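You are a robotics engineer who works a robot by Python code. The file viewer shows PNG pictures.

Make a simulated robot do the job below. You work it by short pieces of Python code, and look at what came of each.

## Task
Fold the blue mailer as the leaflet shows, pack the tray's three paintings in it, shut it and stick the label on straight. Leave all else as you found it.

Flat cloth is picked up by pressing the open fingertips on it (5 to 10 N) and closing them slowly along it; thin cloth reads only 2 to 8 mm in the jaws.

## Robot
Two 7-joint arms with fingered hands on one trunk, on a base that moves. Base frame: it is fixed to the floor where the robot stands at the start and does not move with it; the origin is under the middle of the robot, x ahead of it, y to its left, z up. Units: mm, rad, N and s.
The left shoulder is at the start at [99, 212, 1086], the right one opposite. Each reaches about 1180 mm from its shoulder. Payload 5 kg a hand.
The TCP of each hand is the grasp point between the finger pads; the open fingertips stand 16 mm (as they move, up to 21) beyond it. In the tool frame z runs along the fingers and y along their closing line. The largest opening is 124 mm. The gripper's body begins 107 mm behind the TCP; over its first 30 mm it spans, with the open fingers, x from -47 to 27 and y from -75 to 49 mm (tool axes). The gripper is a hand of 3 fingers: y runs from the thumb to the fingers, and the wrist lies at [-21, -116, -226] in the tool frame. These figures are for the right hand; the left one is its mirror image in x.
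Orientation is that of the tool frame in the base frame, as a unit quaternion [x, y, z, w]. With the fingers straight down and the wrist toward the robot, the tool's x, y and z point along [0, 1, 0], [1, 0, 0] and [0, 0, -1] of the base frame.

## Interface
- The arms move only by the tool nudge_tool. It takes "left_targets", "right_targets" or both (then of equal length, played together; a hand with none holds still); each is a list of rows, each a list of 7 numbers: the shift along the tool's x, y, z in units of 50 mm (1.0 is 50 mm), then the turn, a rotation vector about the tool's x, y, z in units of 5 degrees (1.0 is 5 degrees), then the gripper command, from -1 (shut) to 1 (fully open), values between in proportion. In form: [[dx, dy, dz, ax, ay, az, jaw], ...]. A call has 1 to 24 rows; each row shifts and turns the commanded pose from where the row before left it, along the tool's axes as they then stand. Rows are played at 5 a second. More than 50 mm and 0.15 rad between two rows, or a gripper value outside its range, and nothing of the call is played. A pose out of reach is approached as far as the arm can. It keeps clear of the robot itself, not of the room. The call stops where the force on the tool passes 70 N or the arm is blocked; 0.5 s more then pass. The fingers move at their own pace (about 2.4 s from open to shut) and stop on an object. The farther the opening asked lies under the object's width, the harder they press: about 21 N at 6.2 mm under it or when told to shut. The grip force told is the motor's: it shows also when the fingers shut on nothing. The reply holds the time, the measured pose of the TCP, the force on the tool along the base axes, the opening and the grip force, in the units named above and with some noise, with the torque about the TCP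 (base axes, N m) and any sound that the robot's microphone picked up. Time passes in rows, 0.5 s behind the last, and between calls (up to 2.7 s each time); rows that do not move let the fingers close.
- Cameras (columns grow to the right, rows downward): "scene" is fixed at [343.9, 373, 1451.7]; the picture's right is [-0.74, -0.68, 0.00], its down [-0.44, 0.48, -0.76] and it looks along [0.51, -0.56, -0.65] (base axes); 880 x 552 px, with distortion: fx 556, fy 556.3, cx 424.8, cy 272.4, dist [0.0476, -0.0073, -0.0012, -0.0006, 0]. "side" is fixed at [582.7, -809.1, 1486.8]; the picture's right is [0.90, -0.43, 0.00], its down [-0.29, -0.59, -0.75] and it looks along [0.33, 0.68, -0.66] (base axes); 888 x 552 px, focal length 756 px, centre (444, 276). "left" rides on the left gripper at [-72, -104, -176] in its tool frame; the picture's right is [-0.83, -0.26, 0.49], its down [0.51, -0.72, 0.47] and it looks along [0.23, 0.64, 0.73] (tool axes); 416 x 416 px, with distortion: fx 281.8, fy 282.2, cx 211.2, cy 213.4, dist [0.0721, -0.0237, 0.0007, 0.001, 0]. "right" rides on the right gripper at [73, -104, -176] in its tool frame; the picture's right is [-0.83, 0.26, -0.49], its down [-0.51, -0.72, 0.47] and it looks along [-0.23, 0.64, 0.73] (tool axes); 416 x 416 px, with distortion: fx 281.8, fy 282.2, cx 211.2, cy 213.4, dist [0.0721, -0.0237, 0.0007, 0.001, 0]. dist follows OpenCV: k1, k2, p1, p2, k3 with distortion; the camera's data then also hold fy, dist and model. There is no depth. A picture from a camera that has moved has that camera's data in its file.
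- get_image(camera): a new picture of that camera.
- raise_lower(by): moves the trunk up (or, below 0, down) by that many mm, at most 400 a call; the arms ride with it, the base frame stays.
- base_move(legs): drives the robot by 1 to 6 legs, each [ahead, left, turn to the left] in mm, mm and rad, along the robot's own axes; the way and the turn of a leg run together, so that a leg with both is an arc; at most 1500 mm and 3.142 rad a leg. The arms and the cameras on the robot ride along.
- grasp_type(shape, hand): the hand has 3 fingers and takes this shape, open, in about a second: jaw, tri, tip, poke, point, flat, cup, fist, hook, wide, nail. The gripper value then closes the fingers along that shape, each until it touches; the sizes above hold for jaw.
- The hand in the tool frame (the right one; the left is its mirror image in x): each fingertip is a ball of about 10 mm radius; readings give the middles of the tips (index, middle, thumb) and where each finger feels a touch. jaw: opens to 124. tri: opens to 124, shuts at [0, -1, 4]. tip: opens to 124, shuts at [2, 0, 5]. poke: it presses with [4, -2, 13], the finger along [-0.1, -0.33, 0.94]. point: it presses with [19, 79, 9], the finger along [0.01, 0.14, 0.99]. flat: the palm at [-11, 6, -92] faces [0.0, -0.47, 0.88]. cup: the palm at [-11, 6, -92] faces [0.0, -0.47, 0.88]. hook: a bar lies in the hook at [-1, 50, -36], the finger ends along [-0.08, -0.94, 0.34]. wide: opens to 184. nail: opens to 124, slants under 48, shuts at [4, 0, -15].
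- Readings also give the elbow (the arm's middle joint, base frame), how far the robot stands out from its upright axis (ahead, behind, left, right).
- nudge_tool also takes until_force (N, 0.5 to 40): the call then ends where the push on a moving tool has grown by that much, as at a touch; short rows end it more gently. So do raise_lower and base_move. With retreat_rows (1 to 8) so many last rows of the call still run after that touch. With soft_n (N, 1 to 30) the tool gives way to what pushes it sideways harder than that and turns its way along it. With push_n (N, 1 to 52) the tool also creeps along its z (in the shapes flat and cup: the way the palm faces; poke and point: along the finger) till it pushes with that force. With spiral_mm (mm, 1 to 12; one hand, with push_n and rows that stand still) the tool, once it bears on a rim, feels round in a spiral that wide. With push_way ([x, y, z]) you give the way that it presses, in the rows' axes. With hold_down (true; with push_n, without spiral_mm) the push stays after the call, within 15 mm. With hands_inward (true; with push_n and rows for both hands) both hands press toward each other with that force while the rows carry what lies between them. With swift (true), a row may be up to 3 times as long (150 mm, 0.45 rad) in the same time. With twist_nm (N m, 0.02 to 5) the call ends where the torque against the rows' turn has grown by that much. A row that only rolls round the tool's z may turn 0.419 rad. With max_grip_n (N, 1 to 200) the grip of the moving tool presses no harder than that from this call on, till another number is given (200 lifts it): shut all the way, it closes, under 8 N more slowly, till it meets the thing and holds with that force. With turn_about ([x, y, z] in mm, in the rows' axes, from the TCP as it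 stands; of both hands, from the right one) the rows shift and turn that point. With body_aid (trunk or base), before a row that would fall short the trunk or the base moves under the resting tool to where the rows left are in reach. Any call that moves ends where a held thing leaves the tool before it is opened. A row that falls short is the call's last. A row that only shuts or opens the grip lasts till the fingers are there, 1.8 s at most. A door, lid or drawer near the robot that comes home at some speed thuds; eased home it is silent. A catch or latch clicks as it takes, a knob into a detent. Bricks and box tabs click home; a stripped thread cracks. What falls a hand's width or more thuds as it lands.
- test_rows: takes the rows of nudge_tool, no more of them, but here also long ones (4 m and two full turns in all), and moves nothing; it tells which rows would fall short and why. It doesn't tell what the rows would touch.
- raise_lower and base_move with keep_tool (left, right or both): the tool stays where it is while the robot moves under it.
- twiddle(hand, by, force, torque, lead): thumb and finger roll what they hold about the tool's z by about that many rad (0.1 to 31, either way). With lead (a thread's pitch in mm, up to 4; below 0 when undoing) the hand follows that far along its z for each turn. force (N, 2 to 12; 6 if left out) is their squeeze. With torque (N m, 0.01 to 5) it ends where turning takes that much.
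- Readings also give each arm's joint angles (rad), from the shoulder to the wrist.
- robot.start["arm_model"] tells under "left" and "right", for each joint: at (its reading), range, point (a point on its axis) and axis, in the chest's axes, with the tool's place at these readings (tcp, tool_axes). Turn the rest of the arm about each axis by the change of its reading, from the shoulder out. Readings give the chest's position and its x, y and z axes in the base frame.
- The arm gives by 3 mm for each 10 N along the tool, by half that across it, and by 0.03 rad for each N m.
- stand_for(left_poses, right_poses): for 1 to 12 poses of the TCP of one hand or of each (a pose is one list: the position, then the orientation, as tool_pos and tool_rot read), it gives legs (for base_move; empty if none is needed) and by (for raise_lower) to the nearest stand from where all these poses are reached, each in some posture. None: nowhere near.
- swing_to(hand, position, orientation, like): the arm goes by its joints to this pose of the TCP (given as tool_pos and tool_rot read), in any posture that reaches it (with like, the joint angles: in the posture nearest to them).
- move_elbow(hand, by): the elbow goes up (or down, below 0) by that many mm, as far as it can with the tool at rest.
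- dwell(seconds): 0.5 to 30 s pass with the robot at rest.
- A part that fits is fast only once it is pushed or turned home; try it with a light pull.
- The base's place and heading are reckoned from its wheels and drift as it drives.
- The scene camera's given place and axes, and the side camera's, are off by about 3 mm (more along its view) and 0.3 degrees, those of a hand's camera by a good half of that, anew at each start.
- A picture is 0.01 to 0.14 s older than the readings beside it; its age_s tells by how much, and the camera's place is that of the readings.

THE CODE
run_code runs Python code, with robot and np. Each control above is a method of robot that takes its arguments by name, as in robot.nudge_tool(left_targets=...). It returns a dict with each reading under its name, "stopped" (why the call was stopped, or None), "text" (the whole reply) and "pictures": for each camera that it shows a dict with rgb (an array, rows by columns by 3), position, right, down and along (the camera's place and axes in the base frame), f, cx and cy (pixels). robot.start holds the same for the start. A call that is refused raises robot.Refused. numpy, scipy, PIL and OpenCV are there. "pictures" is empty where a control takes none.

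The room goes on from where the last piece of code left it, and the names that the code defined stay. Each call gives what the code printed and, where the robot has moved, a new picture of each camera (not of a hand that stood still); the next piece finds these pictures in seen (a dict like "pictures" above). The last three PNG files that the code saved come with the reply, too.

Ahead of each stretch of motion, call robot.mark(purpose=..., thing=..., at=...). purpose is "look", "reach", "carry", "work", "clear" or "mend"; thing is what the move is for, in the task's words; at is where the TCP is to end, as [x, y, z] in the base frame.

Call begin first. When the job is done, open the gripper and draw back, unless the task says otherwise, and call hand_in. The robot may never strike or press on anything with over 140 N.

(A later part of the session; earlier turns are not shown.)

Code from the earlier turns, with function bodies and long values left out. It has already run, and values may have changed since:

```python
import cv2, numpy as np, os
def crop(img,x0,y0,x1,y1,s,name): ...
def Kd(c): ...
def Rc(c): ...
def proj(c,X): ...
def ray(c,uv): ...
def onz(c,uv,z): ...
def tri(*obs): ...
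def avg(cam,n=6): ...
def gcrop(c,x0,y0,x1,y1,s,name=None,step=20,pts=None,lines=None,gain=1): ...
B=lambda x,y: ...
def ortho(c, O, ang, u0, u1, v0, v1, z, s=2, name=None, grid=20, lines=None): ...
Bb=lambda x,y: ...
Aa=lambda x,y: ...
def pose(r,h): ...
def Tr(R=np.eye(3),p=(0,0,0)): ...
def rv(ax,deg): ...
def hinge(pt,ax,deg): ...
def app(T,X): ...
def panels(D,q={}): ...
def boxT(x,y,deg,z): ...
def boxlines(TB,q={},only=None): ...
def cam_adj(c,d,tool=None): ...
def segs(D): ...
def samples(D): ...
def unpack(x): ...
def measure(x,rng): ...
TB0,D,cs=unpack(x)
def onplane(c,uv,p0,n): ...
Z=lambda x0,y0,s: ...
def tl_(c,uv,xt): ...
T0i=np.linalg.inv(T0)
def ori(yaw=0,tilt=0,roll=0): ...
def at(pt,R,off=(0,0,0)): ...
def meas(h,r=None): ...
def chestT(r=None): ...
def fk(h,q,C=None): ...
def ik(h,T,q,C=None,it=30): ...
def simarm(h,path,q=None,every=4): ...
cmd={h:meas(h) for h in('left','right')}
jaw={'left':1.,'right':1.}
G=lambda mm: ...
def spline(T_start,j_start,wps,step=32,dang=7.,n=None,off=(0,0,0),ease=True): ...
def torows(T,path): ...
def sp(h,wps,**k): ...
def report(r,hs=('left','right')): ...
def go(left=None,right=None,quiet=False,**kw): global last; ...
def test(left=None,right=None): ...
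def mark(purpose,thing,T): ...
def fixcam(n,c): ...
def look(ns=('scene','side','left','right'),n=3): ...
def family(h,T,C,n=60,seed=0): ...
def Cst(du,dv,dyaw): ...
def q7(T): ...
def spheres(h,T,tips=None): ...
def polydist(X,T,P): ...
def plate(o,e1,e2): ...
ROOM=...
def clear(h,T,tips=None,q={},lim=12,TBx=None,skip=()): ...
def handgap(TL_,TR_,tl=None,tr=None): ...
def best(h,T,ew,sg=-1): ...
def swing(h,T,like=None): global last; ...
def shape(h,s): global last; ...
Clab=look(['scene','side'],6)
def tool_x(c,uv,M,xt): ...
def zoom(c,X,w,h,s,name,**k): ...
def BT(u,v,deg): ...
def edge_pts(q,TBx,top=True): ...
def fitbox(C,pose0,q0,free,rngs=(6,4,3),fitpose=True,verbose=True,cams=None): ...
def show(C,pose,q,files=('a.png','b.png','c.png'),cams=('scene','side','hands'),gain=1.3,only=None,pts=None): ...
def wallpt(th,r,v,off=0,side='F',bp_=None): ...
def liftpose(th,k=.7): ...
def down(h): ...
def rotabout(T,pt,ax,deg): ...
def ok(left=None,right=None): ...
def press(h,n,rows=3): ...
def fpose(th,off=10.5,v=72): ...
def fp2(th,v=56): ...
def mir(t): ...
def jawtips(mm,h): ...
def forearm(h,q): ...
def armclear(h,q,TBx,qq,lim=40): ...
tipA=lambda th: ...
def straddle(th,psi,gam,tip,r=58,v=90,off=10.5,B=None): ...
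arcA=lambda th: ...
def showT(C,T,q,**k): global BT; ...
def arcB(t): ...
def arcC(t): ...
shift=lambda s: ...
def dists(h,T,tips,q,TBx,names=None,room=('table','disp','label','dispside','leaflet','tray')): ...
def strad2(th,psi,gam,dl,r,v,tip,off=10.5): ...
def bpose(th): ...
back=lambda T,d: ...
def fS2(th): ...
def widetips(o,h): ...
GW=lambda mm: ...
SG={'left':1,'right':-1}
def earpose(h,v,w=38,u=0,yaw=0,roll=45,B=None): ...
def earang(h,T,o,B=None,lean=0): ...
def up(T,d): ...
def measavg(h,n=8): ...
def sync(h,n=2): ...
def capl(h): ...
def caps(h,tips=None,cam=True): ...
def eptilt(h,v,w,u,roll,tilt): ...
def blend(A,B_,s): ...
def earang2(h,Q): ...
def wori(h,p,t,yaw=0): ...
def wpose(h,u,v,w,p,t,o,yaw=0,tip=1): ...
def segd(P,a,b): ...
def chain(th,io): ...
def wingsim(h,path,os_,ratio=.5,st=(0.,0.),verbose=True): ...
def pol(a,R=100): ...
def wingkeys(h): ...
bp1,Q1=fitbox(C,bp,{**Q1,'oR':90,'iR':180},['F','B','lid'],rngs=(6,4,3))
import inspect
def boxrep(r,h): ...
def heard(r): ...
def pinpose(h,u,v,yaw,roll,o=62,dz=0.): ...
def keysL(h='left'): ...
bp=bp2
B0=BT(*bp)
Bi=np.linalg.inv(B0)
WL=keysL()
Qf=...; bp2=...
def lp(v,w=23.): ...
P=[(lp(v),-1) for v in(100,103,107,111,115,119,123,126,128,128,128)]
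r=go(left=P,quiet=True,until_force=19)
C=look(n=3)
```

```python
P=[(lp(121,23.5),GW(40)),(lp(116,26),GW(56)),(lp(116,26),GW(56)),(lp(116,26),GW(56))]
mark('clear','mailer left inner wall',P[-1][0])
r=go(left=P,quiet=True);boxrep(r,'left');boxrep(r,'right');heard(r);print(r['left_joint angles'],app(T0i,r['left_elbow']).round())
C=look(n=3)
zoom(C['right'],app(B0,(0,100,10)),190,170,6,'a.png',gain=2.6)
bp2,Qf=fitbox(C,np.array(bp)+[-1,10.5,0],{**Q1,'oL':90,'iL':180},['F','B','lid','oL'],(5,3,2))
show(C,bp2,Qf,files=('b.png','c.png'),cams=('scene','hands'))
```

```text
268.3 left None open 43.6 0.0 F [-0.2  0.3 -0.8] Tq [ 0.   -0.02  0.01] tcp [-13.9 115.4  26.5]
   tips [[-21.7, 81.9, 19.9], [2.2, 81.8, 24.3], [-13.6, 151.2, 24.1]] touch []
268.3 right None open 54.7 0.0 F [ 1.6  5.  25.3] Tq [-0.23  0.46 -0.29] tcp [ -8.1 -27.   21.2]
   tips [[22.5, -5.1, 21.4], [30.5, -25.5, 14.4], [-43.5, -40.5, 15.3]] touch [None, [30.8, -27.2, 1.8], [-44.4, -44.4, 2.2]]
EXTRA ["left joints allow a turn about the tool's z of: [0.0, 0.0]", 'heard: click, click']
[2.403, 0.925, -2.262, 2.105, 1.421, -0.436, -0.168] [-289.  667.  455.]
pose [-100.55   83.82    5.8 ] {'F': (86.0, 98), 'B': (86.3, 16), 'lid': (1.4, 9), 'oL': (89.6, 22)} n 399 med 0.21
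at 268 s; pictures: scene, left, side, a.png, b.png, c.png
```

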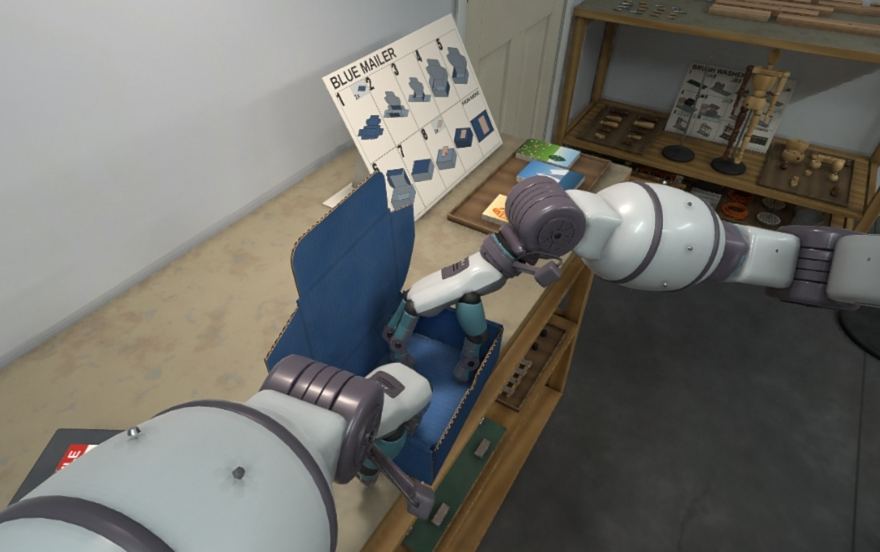

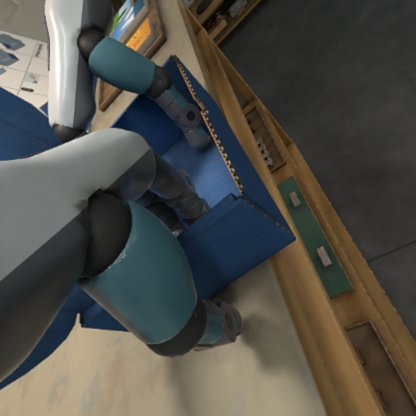

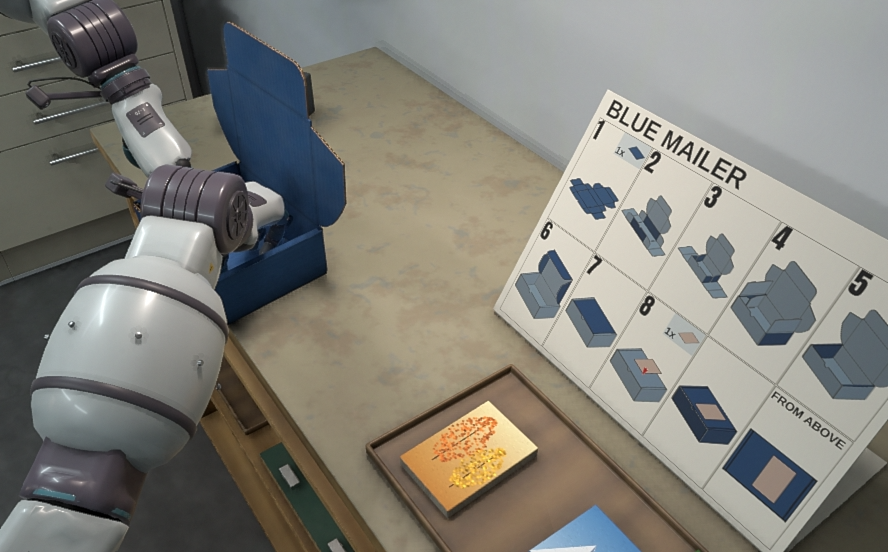

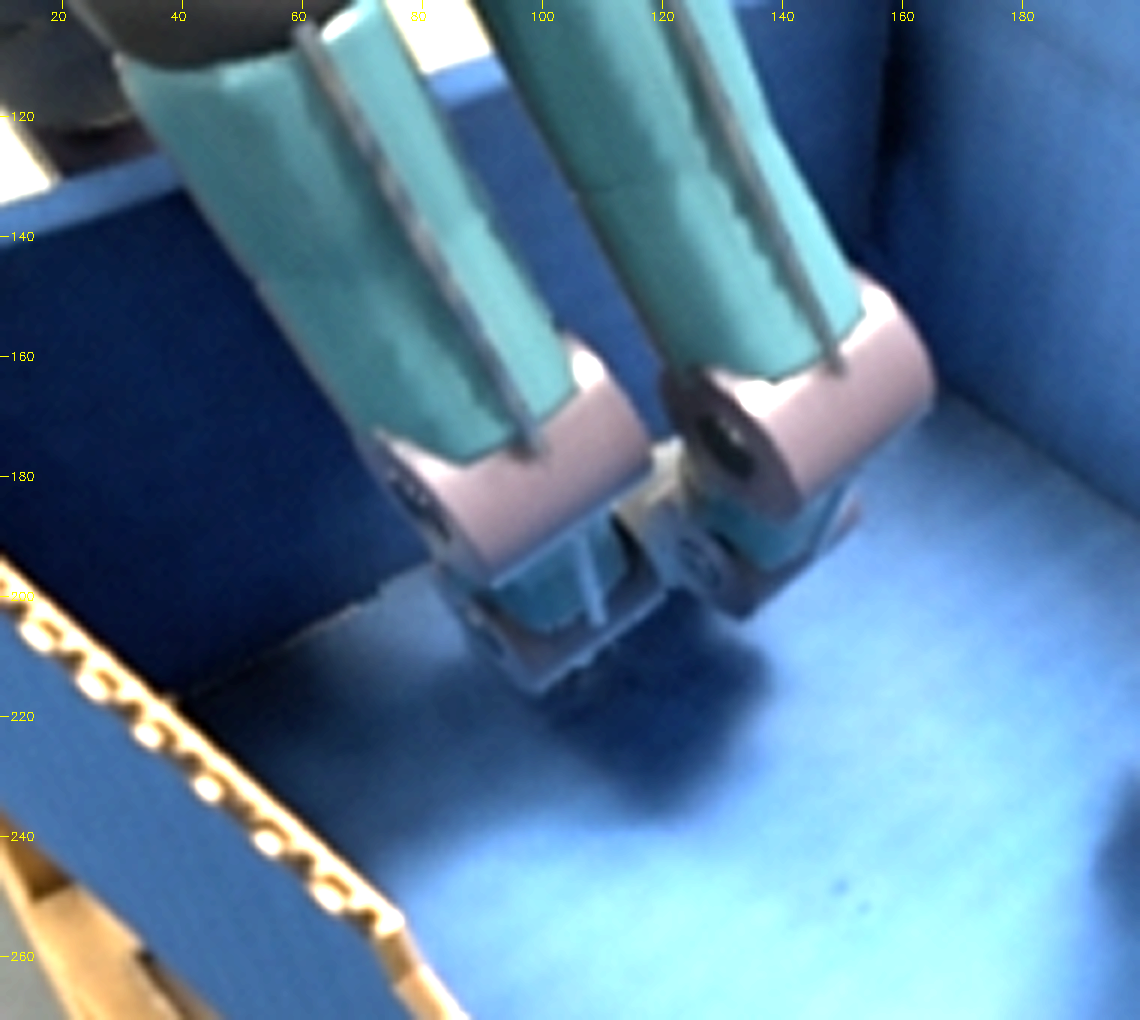

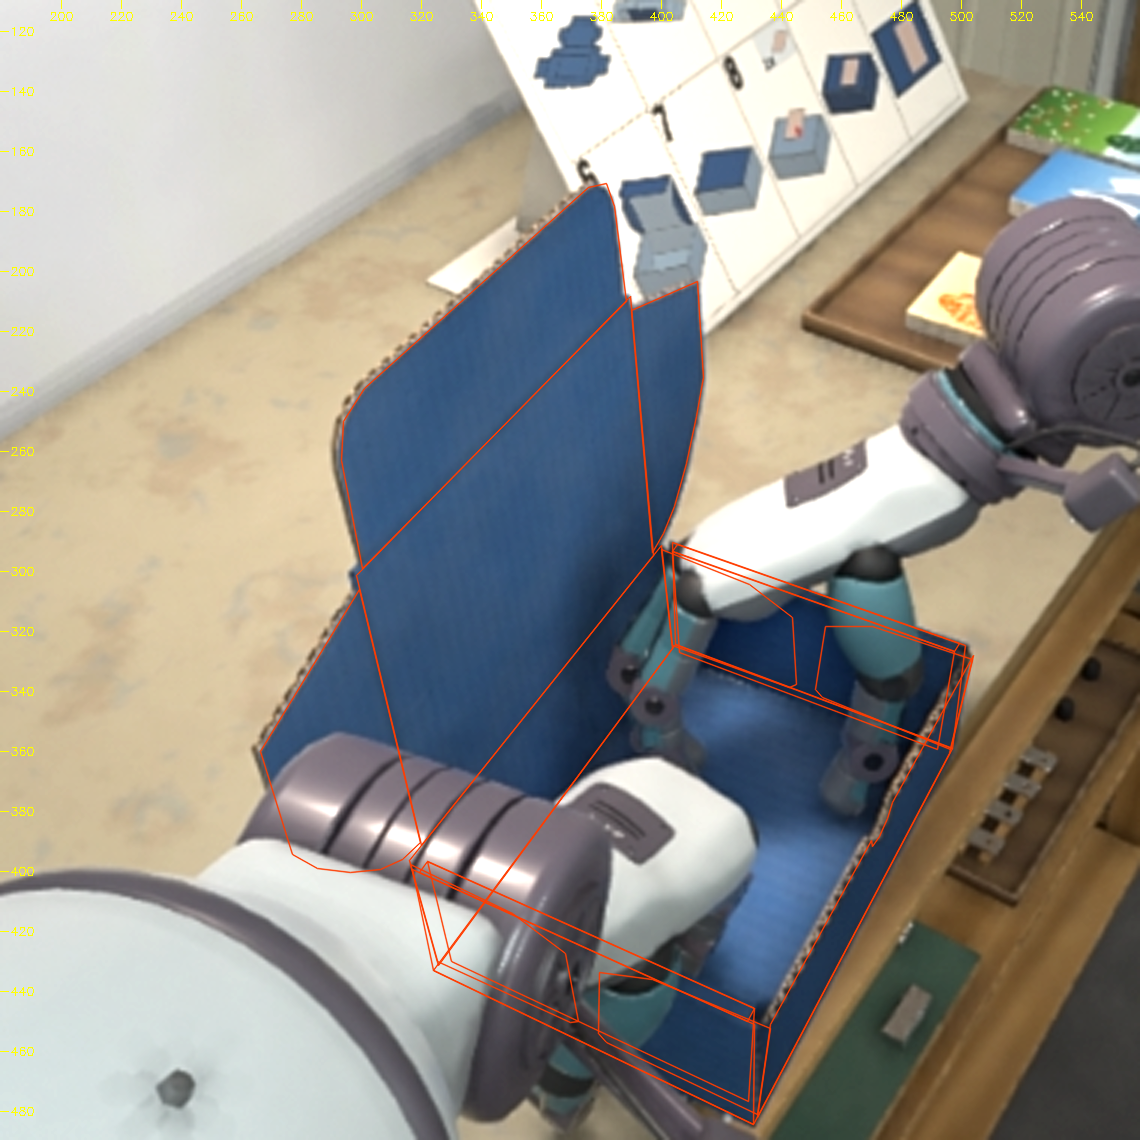

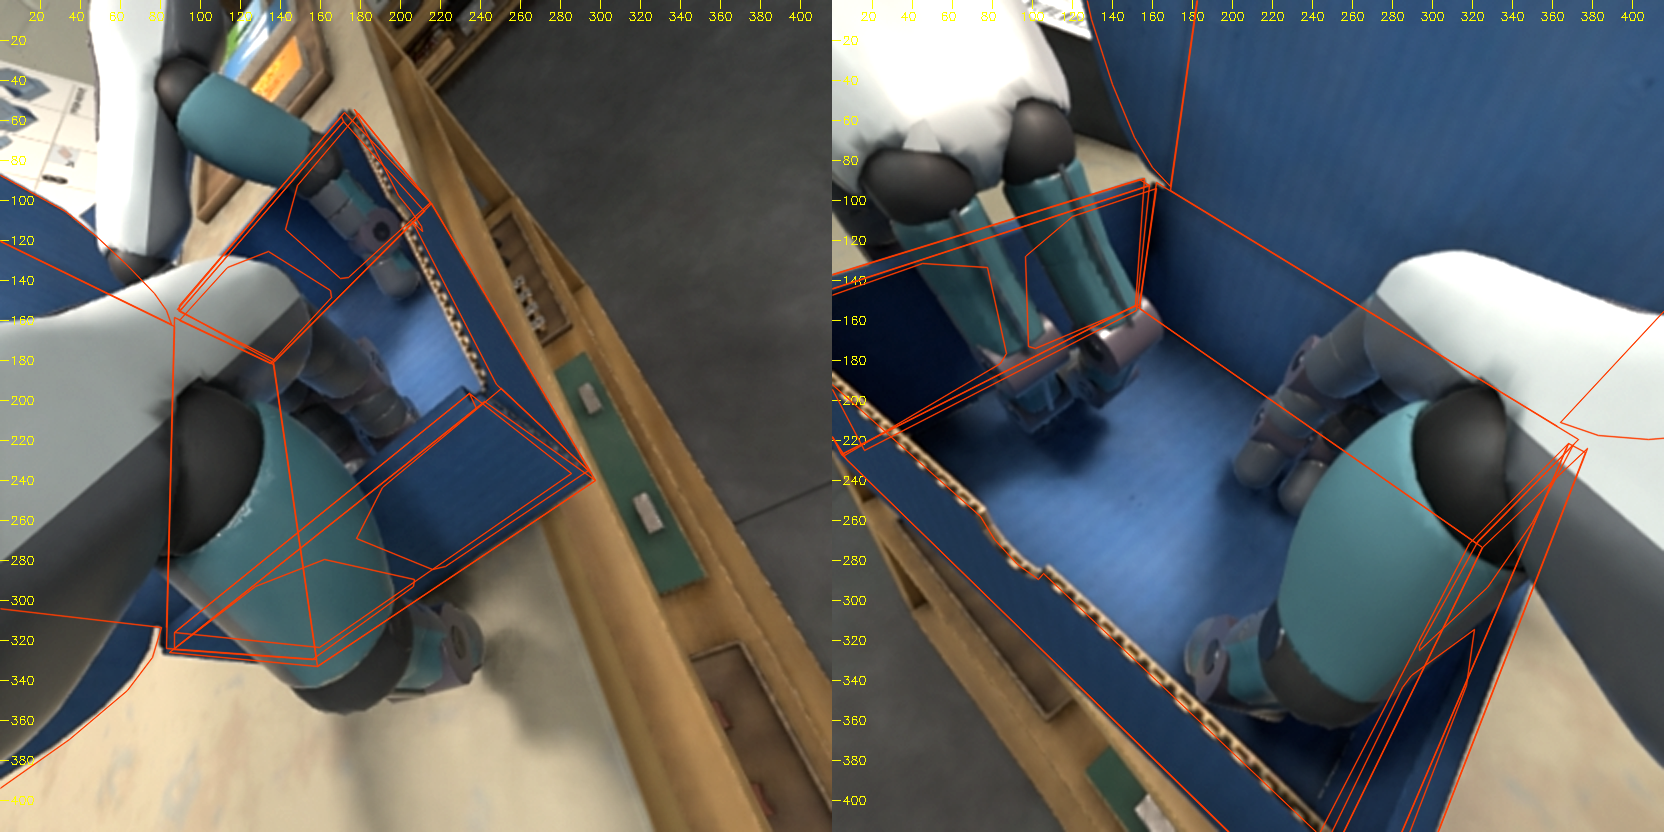

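```python
bp=bp2;B0=BT(*bp);Bi=np.linalg.inv(B0);Q1.update(oL=90,iL=180,F=86.5,B=86.3,lid=1.5)
print({k:(v[0][:3,3].round(),v[1].round().tolist()) for k,v in ROOM.items()})
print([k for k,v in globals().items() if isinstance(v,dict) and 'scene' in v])
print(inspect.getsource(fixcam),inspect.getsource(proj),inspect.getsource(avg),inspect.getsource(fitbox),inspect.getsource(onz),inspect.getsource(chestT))
```

```text
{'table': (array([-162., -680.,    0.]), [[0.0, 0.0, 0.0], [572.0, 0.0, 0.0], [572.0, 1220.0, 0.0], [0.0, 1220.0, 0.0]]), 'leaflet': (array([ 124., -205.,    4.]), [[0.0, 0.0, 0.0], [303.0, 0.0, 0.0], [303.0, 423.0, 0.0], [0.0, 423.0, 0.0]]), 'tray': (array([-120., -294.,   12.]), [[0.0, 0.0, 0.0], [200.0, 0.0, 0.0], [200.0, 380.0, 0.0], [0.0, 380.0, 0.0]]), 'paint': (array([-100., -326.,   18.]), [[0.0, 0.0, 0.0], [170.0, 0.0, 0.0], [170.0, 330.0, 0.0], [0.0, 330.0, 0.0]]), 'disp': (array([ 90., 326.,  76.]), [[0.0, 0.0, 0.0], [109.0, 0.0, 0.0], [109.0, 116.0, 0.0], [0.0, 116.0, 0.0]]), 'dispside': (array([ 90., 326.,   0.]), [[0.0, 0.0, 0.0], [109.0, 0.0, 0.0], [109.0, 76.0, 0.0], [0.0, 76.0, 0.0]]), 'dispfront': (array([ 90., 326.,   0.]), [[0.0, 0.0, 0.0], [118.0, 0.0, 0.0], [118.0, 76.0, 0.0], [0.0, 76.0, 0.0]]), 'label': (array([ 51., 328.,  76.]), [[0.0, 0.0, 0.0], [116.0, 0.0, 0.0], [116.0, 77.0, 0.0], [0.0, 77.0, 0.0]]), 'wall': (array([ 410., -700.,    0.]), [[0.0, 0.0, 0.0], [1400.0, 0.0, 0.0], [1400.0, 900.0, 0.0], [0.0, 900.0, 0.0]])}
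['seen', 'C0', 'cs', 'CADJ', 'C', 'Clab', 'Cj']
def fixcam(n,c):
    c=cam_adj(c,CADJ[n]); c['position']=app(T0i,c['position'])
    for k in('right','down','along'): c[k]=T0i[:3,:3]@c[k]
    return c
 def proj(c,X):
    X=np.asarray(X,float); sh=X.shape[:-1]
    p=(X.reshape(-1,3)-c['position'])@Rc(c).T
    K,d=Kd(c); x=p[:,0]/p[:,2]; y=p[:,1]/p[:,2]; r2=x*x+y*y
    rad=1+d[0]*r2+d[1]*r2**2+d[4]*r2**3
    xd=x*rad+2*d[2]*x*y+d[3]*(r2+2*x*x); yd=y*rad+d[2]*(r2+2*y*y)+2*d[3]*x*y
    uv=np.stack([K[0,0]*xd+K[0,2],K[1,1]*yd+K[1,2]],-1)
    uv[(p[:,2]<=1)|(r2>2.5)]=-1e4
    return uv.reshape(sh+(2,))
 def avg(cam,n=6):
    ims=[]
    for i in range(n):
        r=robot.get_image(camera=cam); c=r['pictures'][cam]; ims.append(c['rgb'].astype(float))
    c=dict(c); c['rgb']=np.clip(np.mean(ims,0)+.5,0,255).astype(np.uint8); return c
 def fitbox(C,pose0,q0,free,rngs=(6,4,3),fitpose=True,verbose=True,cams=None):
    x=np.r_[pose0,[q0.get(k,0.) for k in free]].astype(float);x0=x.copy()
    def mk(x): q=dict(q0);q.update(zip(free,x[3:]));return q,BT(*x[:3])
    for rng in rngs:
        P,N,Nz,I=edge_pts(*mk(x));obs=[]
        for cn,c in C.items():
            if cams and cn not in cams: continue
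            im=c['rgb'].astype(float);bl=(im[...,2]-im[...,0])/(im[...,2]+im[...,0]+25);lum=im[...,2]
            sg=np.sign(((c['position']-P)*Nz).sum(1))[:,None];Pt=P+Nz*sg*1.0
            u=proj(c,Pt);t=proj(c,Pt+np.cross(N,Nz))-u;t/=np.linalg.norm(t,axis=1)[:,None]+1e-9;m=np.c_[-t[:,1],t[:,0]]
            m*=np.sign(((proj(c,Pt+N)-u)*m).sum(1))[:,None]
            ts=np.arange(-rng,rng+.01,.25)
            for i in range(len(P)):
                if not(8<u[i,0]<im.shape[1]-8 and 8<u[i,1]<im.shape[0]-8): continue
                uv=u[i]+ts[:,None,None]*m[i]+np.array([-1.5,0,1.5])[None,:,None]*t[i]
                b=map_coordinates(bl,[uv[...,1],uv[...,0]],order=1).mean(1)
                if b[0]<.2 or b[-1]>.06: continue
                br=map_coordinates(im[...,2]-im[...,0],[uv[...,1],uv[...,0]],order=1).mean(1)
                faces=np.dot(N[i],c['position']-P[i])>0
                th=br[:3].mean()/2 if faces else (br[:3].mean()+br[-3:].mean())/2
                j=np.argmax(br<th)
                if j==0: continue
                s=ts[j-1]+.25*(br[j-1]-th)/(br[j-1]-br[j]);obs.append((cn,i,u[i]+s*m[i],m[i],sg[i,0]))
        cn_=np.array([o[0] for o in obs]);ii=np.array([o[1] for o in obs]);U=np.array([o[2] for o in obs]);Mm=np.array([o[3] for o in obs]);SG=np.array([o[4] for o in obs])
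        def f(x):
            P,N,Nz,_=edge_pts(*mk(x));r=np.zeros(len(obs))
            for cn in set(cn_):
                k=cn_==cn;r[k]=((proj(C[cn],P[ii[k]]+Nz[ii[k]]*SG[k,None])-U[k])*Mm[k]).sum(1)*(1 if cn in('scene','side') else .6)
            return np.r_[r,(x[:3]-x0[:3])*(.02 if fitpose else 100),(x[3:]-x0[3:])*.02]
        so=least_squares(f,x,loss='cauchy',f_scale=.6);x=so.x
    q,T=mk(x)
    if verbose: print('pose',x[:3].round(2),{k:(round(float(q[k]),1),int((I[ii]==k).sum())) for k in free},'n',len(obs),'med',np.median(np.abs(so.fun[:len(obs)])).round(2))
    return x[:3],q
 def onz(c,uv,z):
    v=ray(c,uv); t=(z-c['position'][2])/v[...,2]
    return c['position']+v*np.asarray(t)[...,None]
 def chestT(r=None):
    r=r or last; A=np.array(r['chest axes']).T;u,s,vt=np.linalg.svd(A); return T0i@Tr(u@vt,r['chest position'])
at 268 s; pictures: none, as the robot has not moved
```

```python
for nm in('C0','Clab','Cj'):
    c=globals()[nm];print(nm,list(c.keys()),c['scene']['position'].round())
cS=Clab['scene'];cD=Clab['side']
gcrop(cS,435,125,625,265,6,'a.png',gain=1.2)
gcrop(C['side'],350,350,700,552,3,'b.png',gain=1.2)
```

```text
C0 ['scene', 'side', 'left', 'right'] [ 344.  373. 1452.]
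Clab ['scene', 'side'] [-365.  475.  628.]
Cj ['scene', 'side', 'left', 'right'] [-365.  475.  628.]
at 268 s; pictures: a.png, b.png
```

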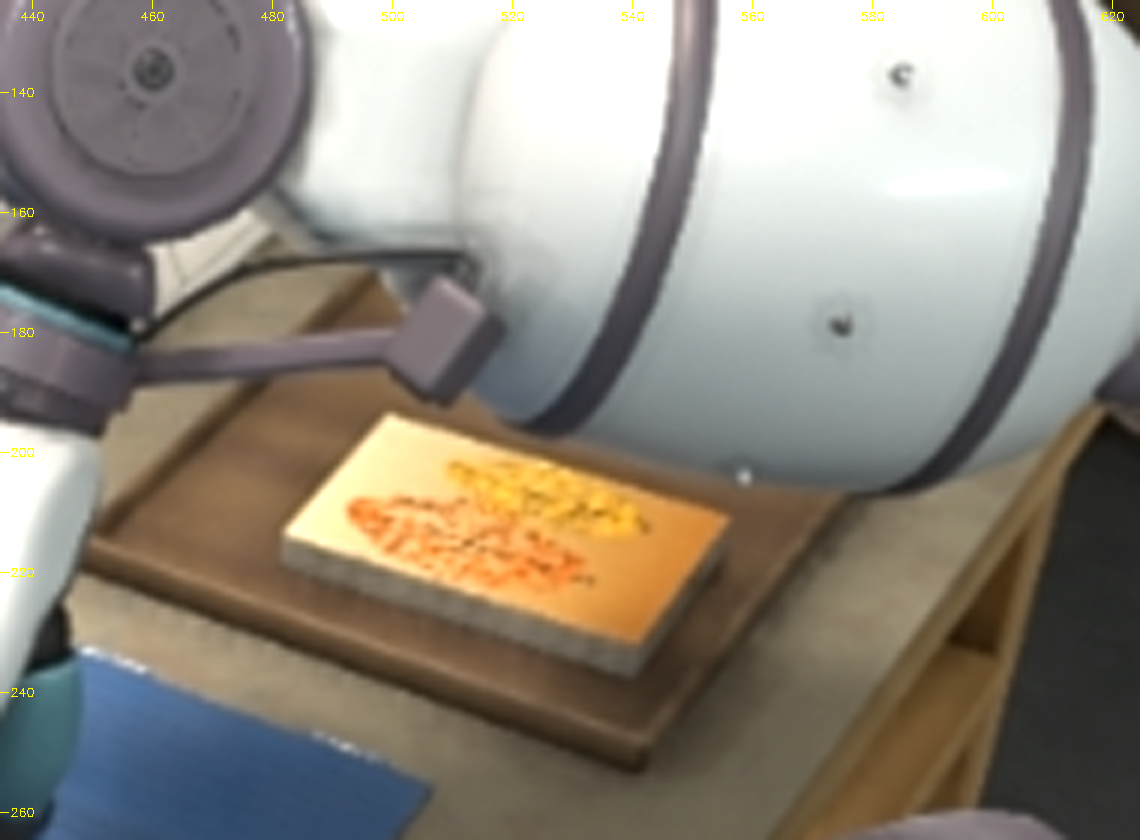

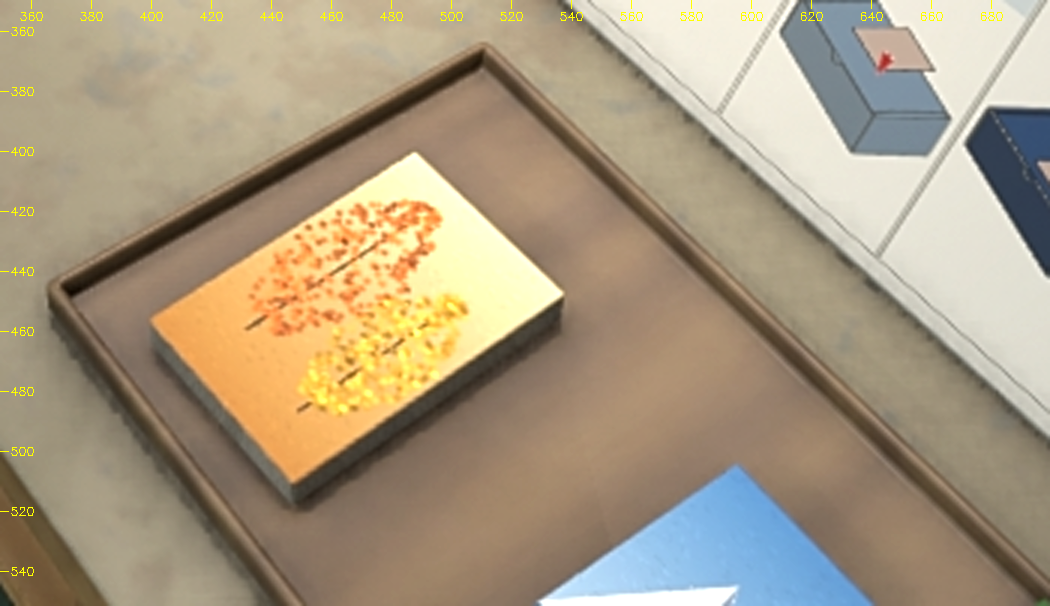

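```python
Bt=BT(-30,-10,0)
b0=app(T0i,(3.1,-0.1,0));h0=-9.86+np.degrees(-0.001);b1=np.array([-755,-30,b0[2]])
Mb=Tr(rv((0,0,1),0),b1)@np.linalg.inv(Tr(rv((0,0,1),h0),b0))   # what the base step does to a riding hand
Tp1pre=Tr(ori(92.4,0,0),(-56,-366,125))
TRpark=np.linalg.inv(Mb)@Tp1pre
cR=cmd['right'].copy()
Tup=up(cR,(-2,-2,112))
PR1=spline(cR,jaw['right'],[(Tup,None)],n=5,ease=False)
PRall=sp('right',[(up(cR,(-1,-1,70)),None),(Tup,None),(up(TRpark,(0,0,11)),GW(104))],step=28)
print(len(PRall),[int(T[2,3]-11) for T,j in PRall])
TLg=B0@Tr(wori('left',10,0),(-12.5,105.5,26));TLt=Bt@Bi@TLg
PL=[(TLg,-1)]*6+spline(TLg,-1,[(TLt,-1)],step=16)
print(len(PL))
for i in range(max(len(PL),len(PRall))):
    A,ja=PL[min(i,len(PL)-1)];Bq,jb=PRall[min(i,len(PRall)-1)];Bq=up(Bq,(0,0,-11))
    TB_=A@np.linalg.inv(TLg)@B0
    print(i,clear('right',Bq,widetips((jb+1)*92,'right'),Q1,TBx=TB_,lim=12),handgap(A,Bq,widetips(10,'left'),widetips((jb+1)*92,'right')))
simarm('left',PL,every=5);simarm('right',PRall,every=5);print(ok(PL,PRall))
```

```text
18 [24, 51, 77, 109, 123, 123, 123, 124, 124, 124, 124, 124, 124, 124, 124, 124, 124, 124]
16
0 {'floor': ('m3', 4.7), 'F': ('t1', 7.0), 'B': ('m1', 9.4), 'lid': ('m1', 10.1), 'eFR': ('t1', 6.6), 'oR': ('t1', 8.1), 'sR': ('t1', 2.5), 'iR': ('t1', 2.5), 'table': ('m3', 6.7)} ('m1', 'i2', 63)
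1 {'lid': ('m1', 10.9)} ('m1', 'i3', 57)
2 {} ('m1', 'i3', 56)
3 {} ('m1', 'i3', 60)
4 {} ('m1', 'i3', 61)
5 {} ('m1', 'i3', 62)
6 {} ('m1', 'i3', 60)
7 {} ('m1', 'i3', 55)
8 {} ('m1', 'i3', 57)
9 {} ('m1', 'i3', 64)
10 {} ('m1', 'i2', 77)
11 {} ('m1', 'i2', 94)
12 {} ('m1', 'm2', 115)
13 {} ('m1', 'm2', 138)
14 {} ('m1', 'm2', 167)
15 {} ('m1', 'm1', 204)
16 {} ('m1', 'm1', 236)
17 {} ('m1', 'm1', 252)
left 0 [ 2.4   0.93 -2.26  2.1   1.43 -0.43 -0.17] err 0.000 elbow [-294.  669.  456.] wrist [-153.  301.  253.]
left 5 [ 2.4   0.93 -2.26  2.1   1.43 -0.43 -0.17] err 0.000 elbow [-294.  669.  456.] wrist [-153.  301.  253.]
left 10 [ 2.36  0.8  -2.21  1.96  1.63 -0.43 -0.35] err 0.000 elbow [-256.  618.  455.] wrist [-105.  254.  253.]
left 15 [ 2.29  0.7  -2.12  1.81  1.79 -0.47 -0.52] err 0.000 elbow [-229.  576.  440.] wrist [-61. 211. 253.]
right 0 [ 1.23  0.65 -0.8   1.97  1.06 -1.16  0.38] err 0.000 elbow [-500. -371.  100.] wrist [-178.  -97.  235.]
right 5 [ 1.38  0.65 -0.76  2.    1.21 -1.29  0.34] err 0.000 elbow [-463. -379.  144.] wrist [-172. -106.  337.]
right 10 [ 1.4   0.75 -0.72  1.89  1.5  -1.35 -0.23] err 0.000 elbow [-485. -414.  172.] wrist [-146. -189.  347.]
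right 15 [ 1.41  0.91 -0.64  1.68  1.75 -1.57 -0.91] err 0.000 elbow [-534. -461.  211.] wrist [-129. -357.  359.]
right 17 [ 1.42  0.94 -0.63  1.6   1.78 -1.65 -1.07] err 0.000 elbow [-542. -469.  221.] wrist [-127. -404.  361.]
True
at 268 s; pictures: scene, side
```

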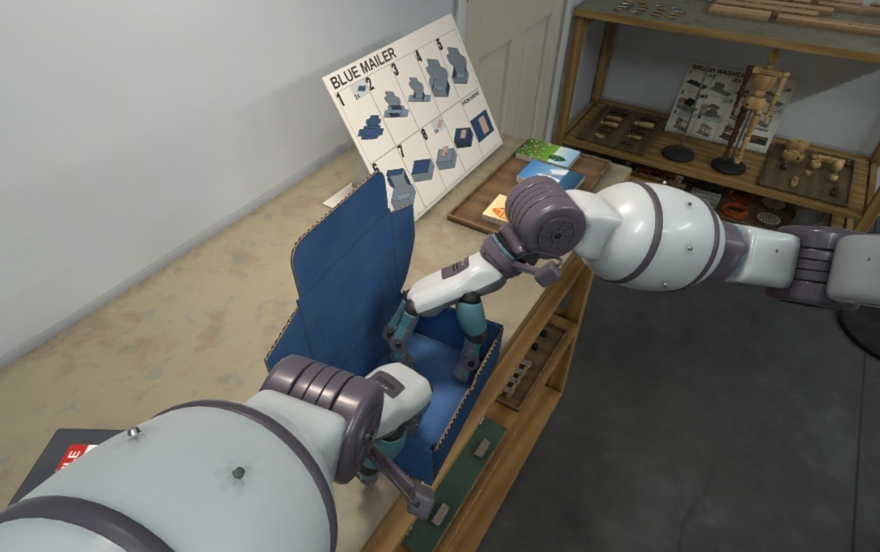

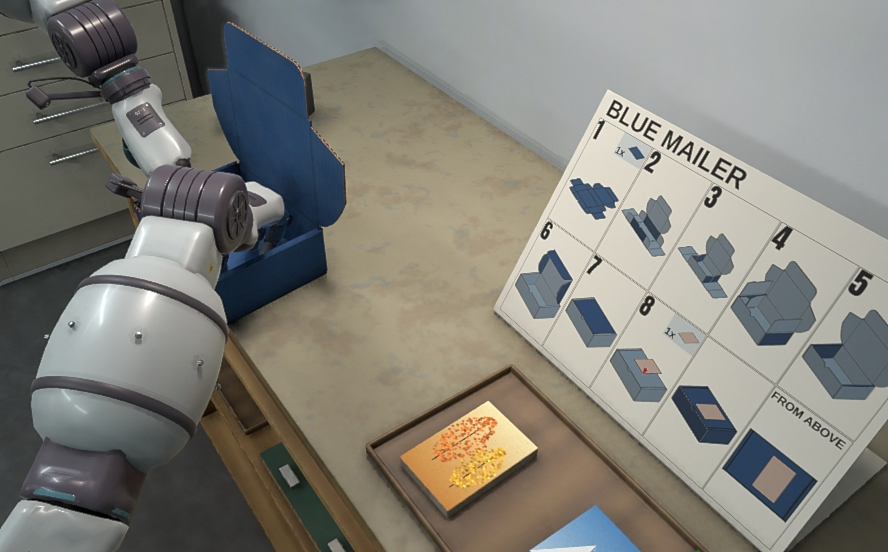

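```python
mark('carry','mailer',TLt)
r=go(left=PL,right=PRall,max_grip_n=12)
C=look(n=3)
bp2,Qf=fitbox(C,(-30,-10,0),Q1,['F','B','lid','dL','dR'],(7,4,2))
show(C,bp2,Qf,files=('a.png','b.png'),cams=('scene','side'))
```

```text
t 273.1 stopped: None ["left joints allow a turn about the tool's z of: [2.793, 0.0]", "right joints allow a turn about the tool's z of: [3.665, -2.094]"]
  left tcp [-43.3  96.2  26.3] off [-0.8  0.7 -0.7] 0.6deg F [-0.8  0.1  0. ] open 5.3 11.9 elbow [-229.  583.  426.] q [2.257, 0.723, -2.07, 1.826, 1.717, -0.499, -0.478]
     tips [[-51.1, 85.9, 19.6], [-27.6, 85.2, 24.1], [-42.7, 110.8, 23.6]] {'left_touch': [[-9.1, 3.6, 4.9], [15.2, 2.7, 5.7], [-0.1, -7.1, 3.2]], "left joints allow a turn about the tool's z of": [2.793, 0.0]}
  right tcp [-134.6 -285.1  122.1] off [ -1.7   1.6 -13.9] 0.2deg F [-0.6  0.   0.6] open 104.8 0.0 elbow [-547. -472.  214.] q [1.398, 0.951, -0.63, 1.613, 1.778, -1.621, -1.077]
     tips [[-135.6, -222.5, 117.3], [-110.7, -226.2, 118.0], [-143.1, -347.7, 117.8]] {"right joints allow a turn about the tool's z of": [3.665, -2.094]}
pose [-36.7   -8.46  -0.64] {'F': (93.2, 121), 'B': (85.2, 2), 'lid': (2.9, 3), 'dL': (2.7, 29), 'dR': (-0.1, 37)} n 370 med 0.22
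at 273 s; pictures: scene, right, left, side, a.png, b.png
```

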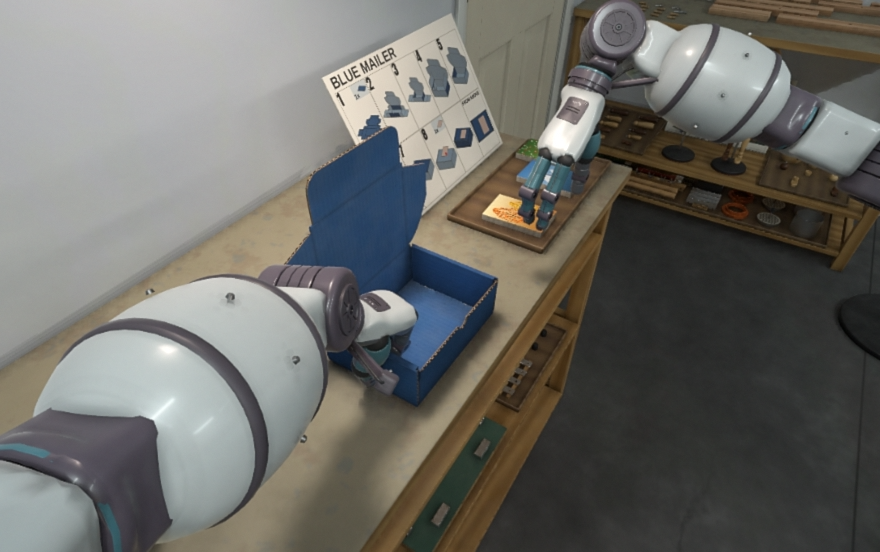

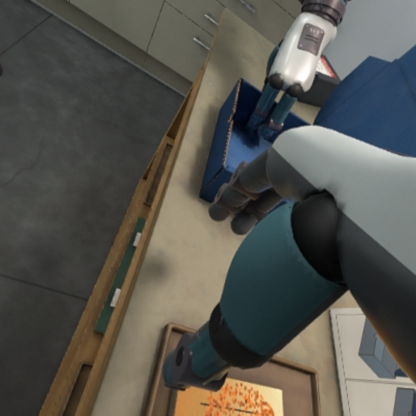

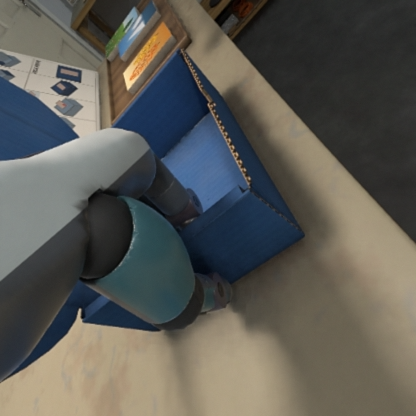

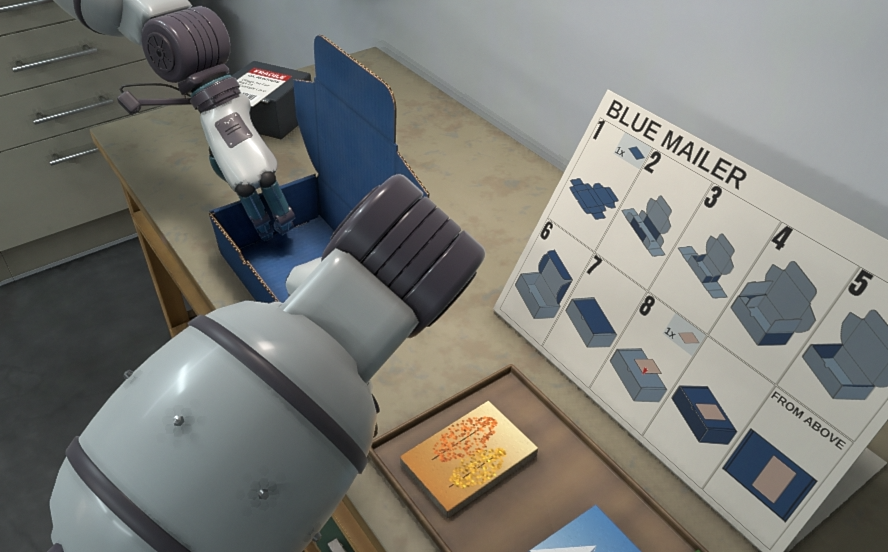

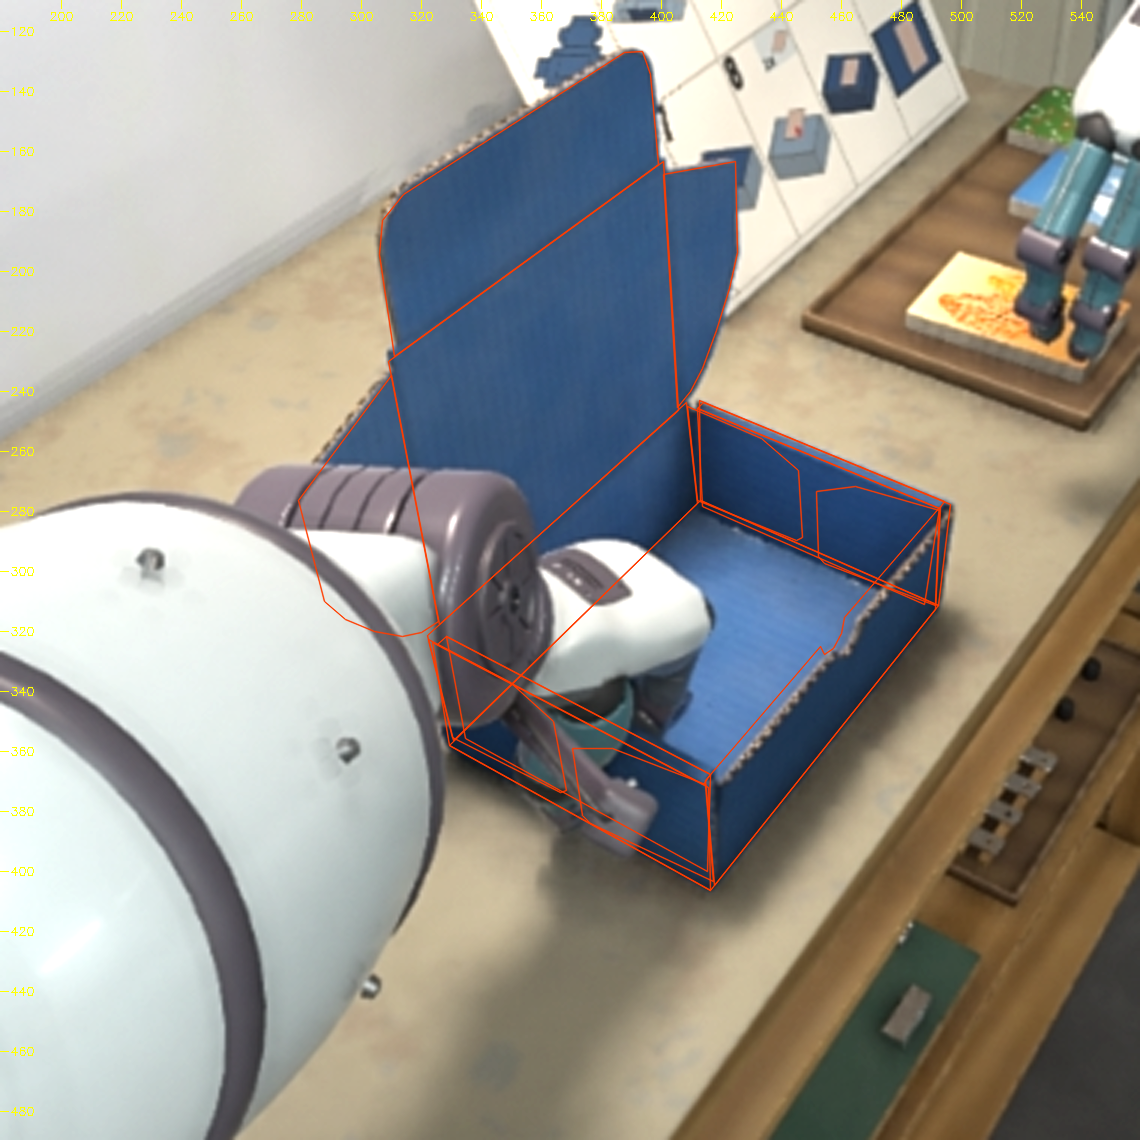

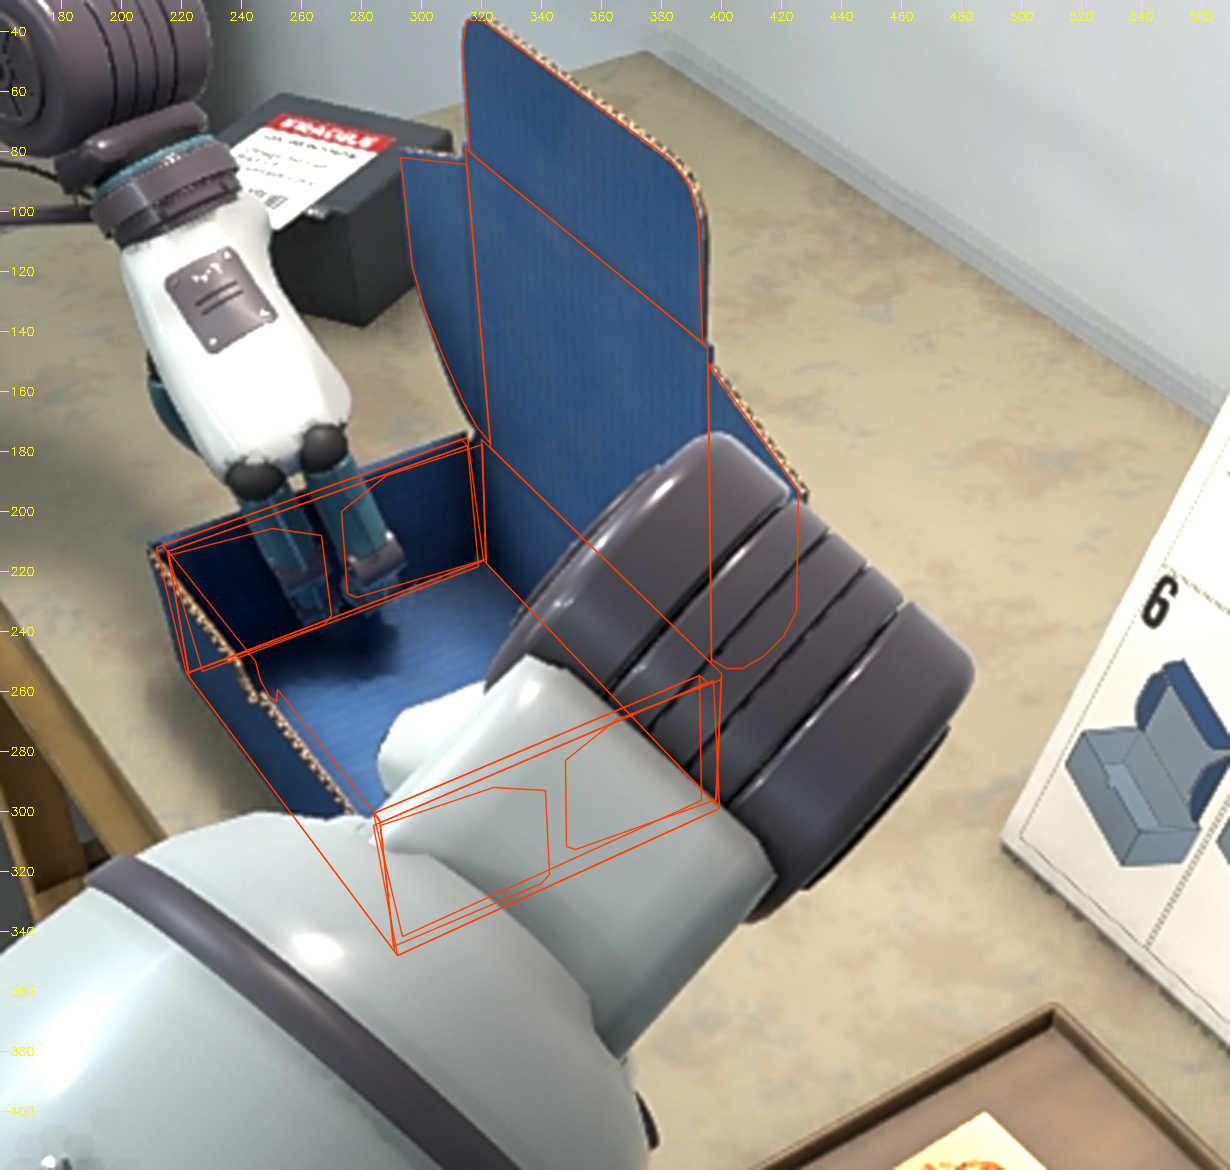

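```python
bp=np.array([-36.5,-8.3,-0.6]);B0=BT(*bp);Bi=np.linalg.inv(B0)
sync('right',1)
def lidT(q): return panels(D,q)['lid'][0]
l0=D['a']+D['hb']
def flappt(h,r,d,q,off=0.):
    n='dL' if h=='left' else 'dR';return app(panels(D,q)[n][0],(l0+r,SG[h]*(D['lw']+d),-off))
def lidpt(r,v,q,off=0.): return app(lidT(q),(l0+r,v,-off))     # off>0: on the outer face
def tuckpt(rho,v,q,off=0.): return app(panels(D,q)['tuck'][0],(l0+D['L']+rho,v,-off))
print(SG,flappt('left',100,48,{**Q1,'dL':0},10),flappt('left',100,48,{**Q1,'dL':90},10),lidpt(100,75,Q1,-10))
def fR(h,yaw,t,p): return rv((0,1,0),-p)@ori(-SG[h]*yaw,t,0)
def fpose(h,q,yaw,t,p,o,r=104,d=48,off=10.,TB_=None):
    return (B0 if TB_ is None else TB_)@at(flappt(h,r,d,q,off),fR(h,yaw,t,p),widetips(o,h)[2])
def partd(h,T,o,q):
    ds,ID,X=dists(h,T,widetips(o,h),q,B0,room=())
    g=lambda n,ids:float(ds[n][np.isin(ID,ids)].min())
    fl='dL' if h=='left' else 'dR';fi=range(6);th=(6,7,8);rest=range(9,15)
    return dict(f_lid=g('lid',fi),mtip=float(ds['lid'][ID==5][-1]),f_flap=g(fl,fi),f_tuck=g('tuck',fi),t_flap=g(fl,th),t_lid=min(g('lid',th),g('tuck',th)),body=min(g(n,rest) for n in('lid','tuck',fl)),walls=min(float(ds[n].min()) for n in ds if n[0] in'Fosie'))
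for th,yaw,t,p,o in((0,120,10,15,56),(0,120,20,15,56),(0,125,20,10,50),(30,100,15,18,52),(60,80,15,22,46),(75,75,15,24,42),(96,72,15,24,40)):
    q={**Q1,'dL':th};T=fpose('left',q,yaw,t,p,o)
    print(th,yaw,t,p,o,{k:round(v,1) for k,v in partd('left',T,o,q).items()},[app(Bi@T,x).round().tolist() for x in widetips(o,'left')],'wrist',app(Bi@T,(21,-116,-226)).round())
```

```text
{'left': 1, 'right': -1} [ 95.10294735 145.06364784 170.18718511] [ 37.1456982  107.06364784 172.41367803] [ 75.11768902  75.         170.95494129]
0 120 10 15 56 {'f_lid': 4.5, 'mtip': 4.5, 'f_flap': 18.3, 'f_tuck': 20.8, 't_flap': -6.6, 't_lid': 36.0, 'body': 10.0, 'walls': 91.8} [[48.0, 85.0, 174.0], [69.0, 72.0, 179.0], [95.0, 145.0, 174.0]] wrist [114. 236. 399.]
0 120 20 15 56 {'f_lid': 6.8, 'mtip': 6.8, 'f_flap': 17.5, 'f_tuck': 15.4, 't_flap': -4.4, 't_lid': 36.0, 'body': 11.8, 'walls': 97.1} [[47.0, 87.0, 187.0], [68.0, 75.0, 192.0], [95.0, 145.0, 174.0]] wrist [137. 266. 381.]
0 125 20 10 50 {'f_lid': 7.6, 'mtip': 7.6, 'f_flap': 13.2, 'f_tuck': 15.0, 't_flap': -3.0, 't_lid': 36.0, 'body': 8.4, 'walls': 97.1} [[47.0, 96.0, 188.0], [67.0, 81.0, 192.0], [95.0, 145.0, 174.0]] wrist [167. 260. 377.]
30 100 15 18 52 {'f_lid': 6.2, 'mtip': 6.2, 'f_flap': 19.3, 'f_tuck': 14.8, 't_flap': -4.0, 't_lid': 36.0, 'body': 25.1, 'walls': 96.0} [[45.0, 76.0, 185.0], [68.0, 72.0, 192.0], [70.0, 144.0, 175.0]] wrist [ 50. 274. 380.]
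60 80 15 22 46 {'f_lid': 6.7, 'mtip': 6.7, 'f_flap': 21.7, 'f_tuck': 12.7, 't_flap': -3.0, 't_lid': 36.0, 'body': 39.8, 'walls': 93.1} [[45.0, 65.0, 191.0], [68.0, 69.0, 200.0], [49.0, 130.0, 176.0]] wrist [-29. 271. 360.]
75 75 15 24 42 {'f_lid': 10.6, 'mtip': 10.6, 'f_flap': 25.3, 'f_tuck': 16.3, 't_flap': -3.0, 't_lid': 36.0, 'body': 47.8, 'walls': 91.8} [[42.0, 59.0, 192.0], [64.0, 65.0, 202.0], [42.0, 119.0, 176.0]] wrist [-54. 261. 352.]
96 72 15 24 40 {'f_lid': 13.4, 'mtip': 13.4, 'f_flap': 31.4, 'f_tuck': 18.5, 't_flap': -3.0, 't_lid': 36.0, 'body': 51.4, 'walls': 91.4} [[39.0, 44.0, 193.0], [61.0, 51.0, 202.0], [37.0, 102.0, 176.0]] wrist [-66. 244. 348.]
at 273 s; pictures: none, as the robot has not moved
```

```python
TLpark=Tr(fR('left',92,4,10),(-80,240,150));TLpre=np.linalg.inv(Mb)@TLpark;print(TLpre[:3,3].round())
cL=cmd['left'].copy()
PL=[(cL,GW(30)),(up(cL,(0,0,3)),GW(40))]+spline(up(cL,(0,0,3)),GW(40),[(up(cL,(-4,2,70)),GW(46)),(up(cL,(-8,40,108)),GW(56)),(TLpre,GW(66))],step=36)
for T,j in PL: print(T[:3,3].round(),clear('left',T,widetips((j+1)*92,'left'),Q1,TBx=B0,lim=12))
q=simarm('left',PL,every=4);print(ok(left=PL))
dleg=rv((0,0,1),-h0)@(b1-b0);print(dleg,np.radians(-h0))
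```

```text
[-52. 314. 150.]
[-43.  96.  27.] {'floor': ('i3', 8.5), 'eFL': ('t3', 7.9), 'oL': ('t3', 7.2), 'table': ('i3', 10.5)}
[-43.  96.  30.] {'floor': ('i3', 11.5)}
[-43.  96.  50.] {}
[-46.  97.  84.] {}
[-48. 106. 115.] {}
[-51. 137. 135.] {}
[-51. 166. 141.] {}
[-52. 198. 145.] {}
[-52. 232. 148.] {}
[-52. 269. 149.] {}
[-52. 300. 150.] {}
[-52. 314. 150.] {}
left 0 [ 2.25  0.72 -2.06  1.82  1.74 -0.51 -0.5 ] err 0.000 elbow [-229.  583.  425.] wrist [-61. 211. 253.]
left 4 [ 2.36  0.77 -2.01  1.87  1.82 -0.62 -0.5 ] err 0.000 elbow [-248.  607.  464.] wrist [-66. 222. 340.]
left 8 [ 2.34  1.04 -1.91  1.89  2.08 -0.82 -0.96] err 0.000 elbow [-321.  704.  436.] wrist [-54. 357. 369.]
left 11 [ 2.3   1.17 -1.86  1.84  2.21 -0.97 -1.23] err 0.000 elbow [-365.  744.  417.] wrist [-42. 445. 368.]
True
[  42.00223843 -190.24138906    0.        ] 0.17308946424664087
at 273 s; pictures: scene, side
```

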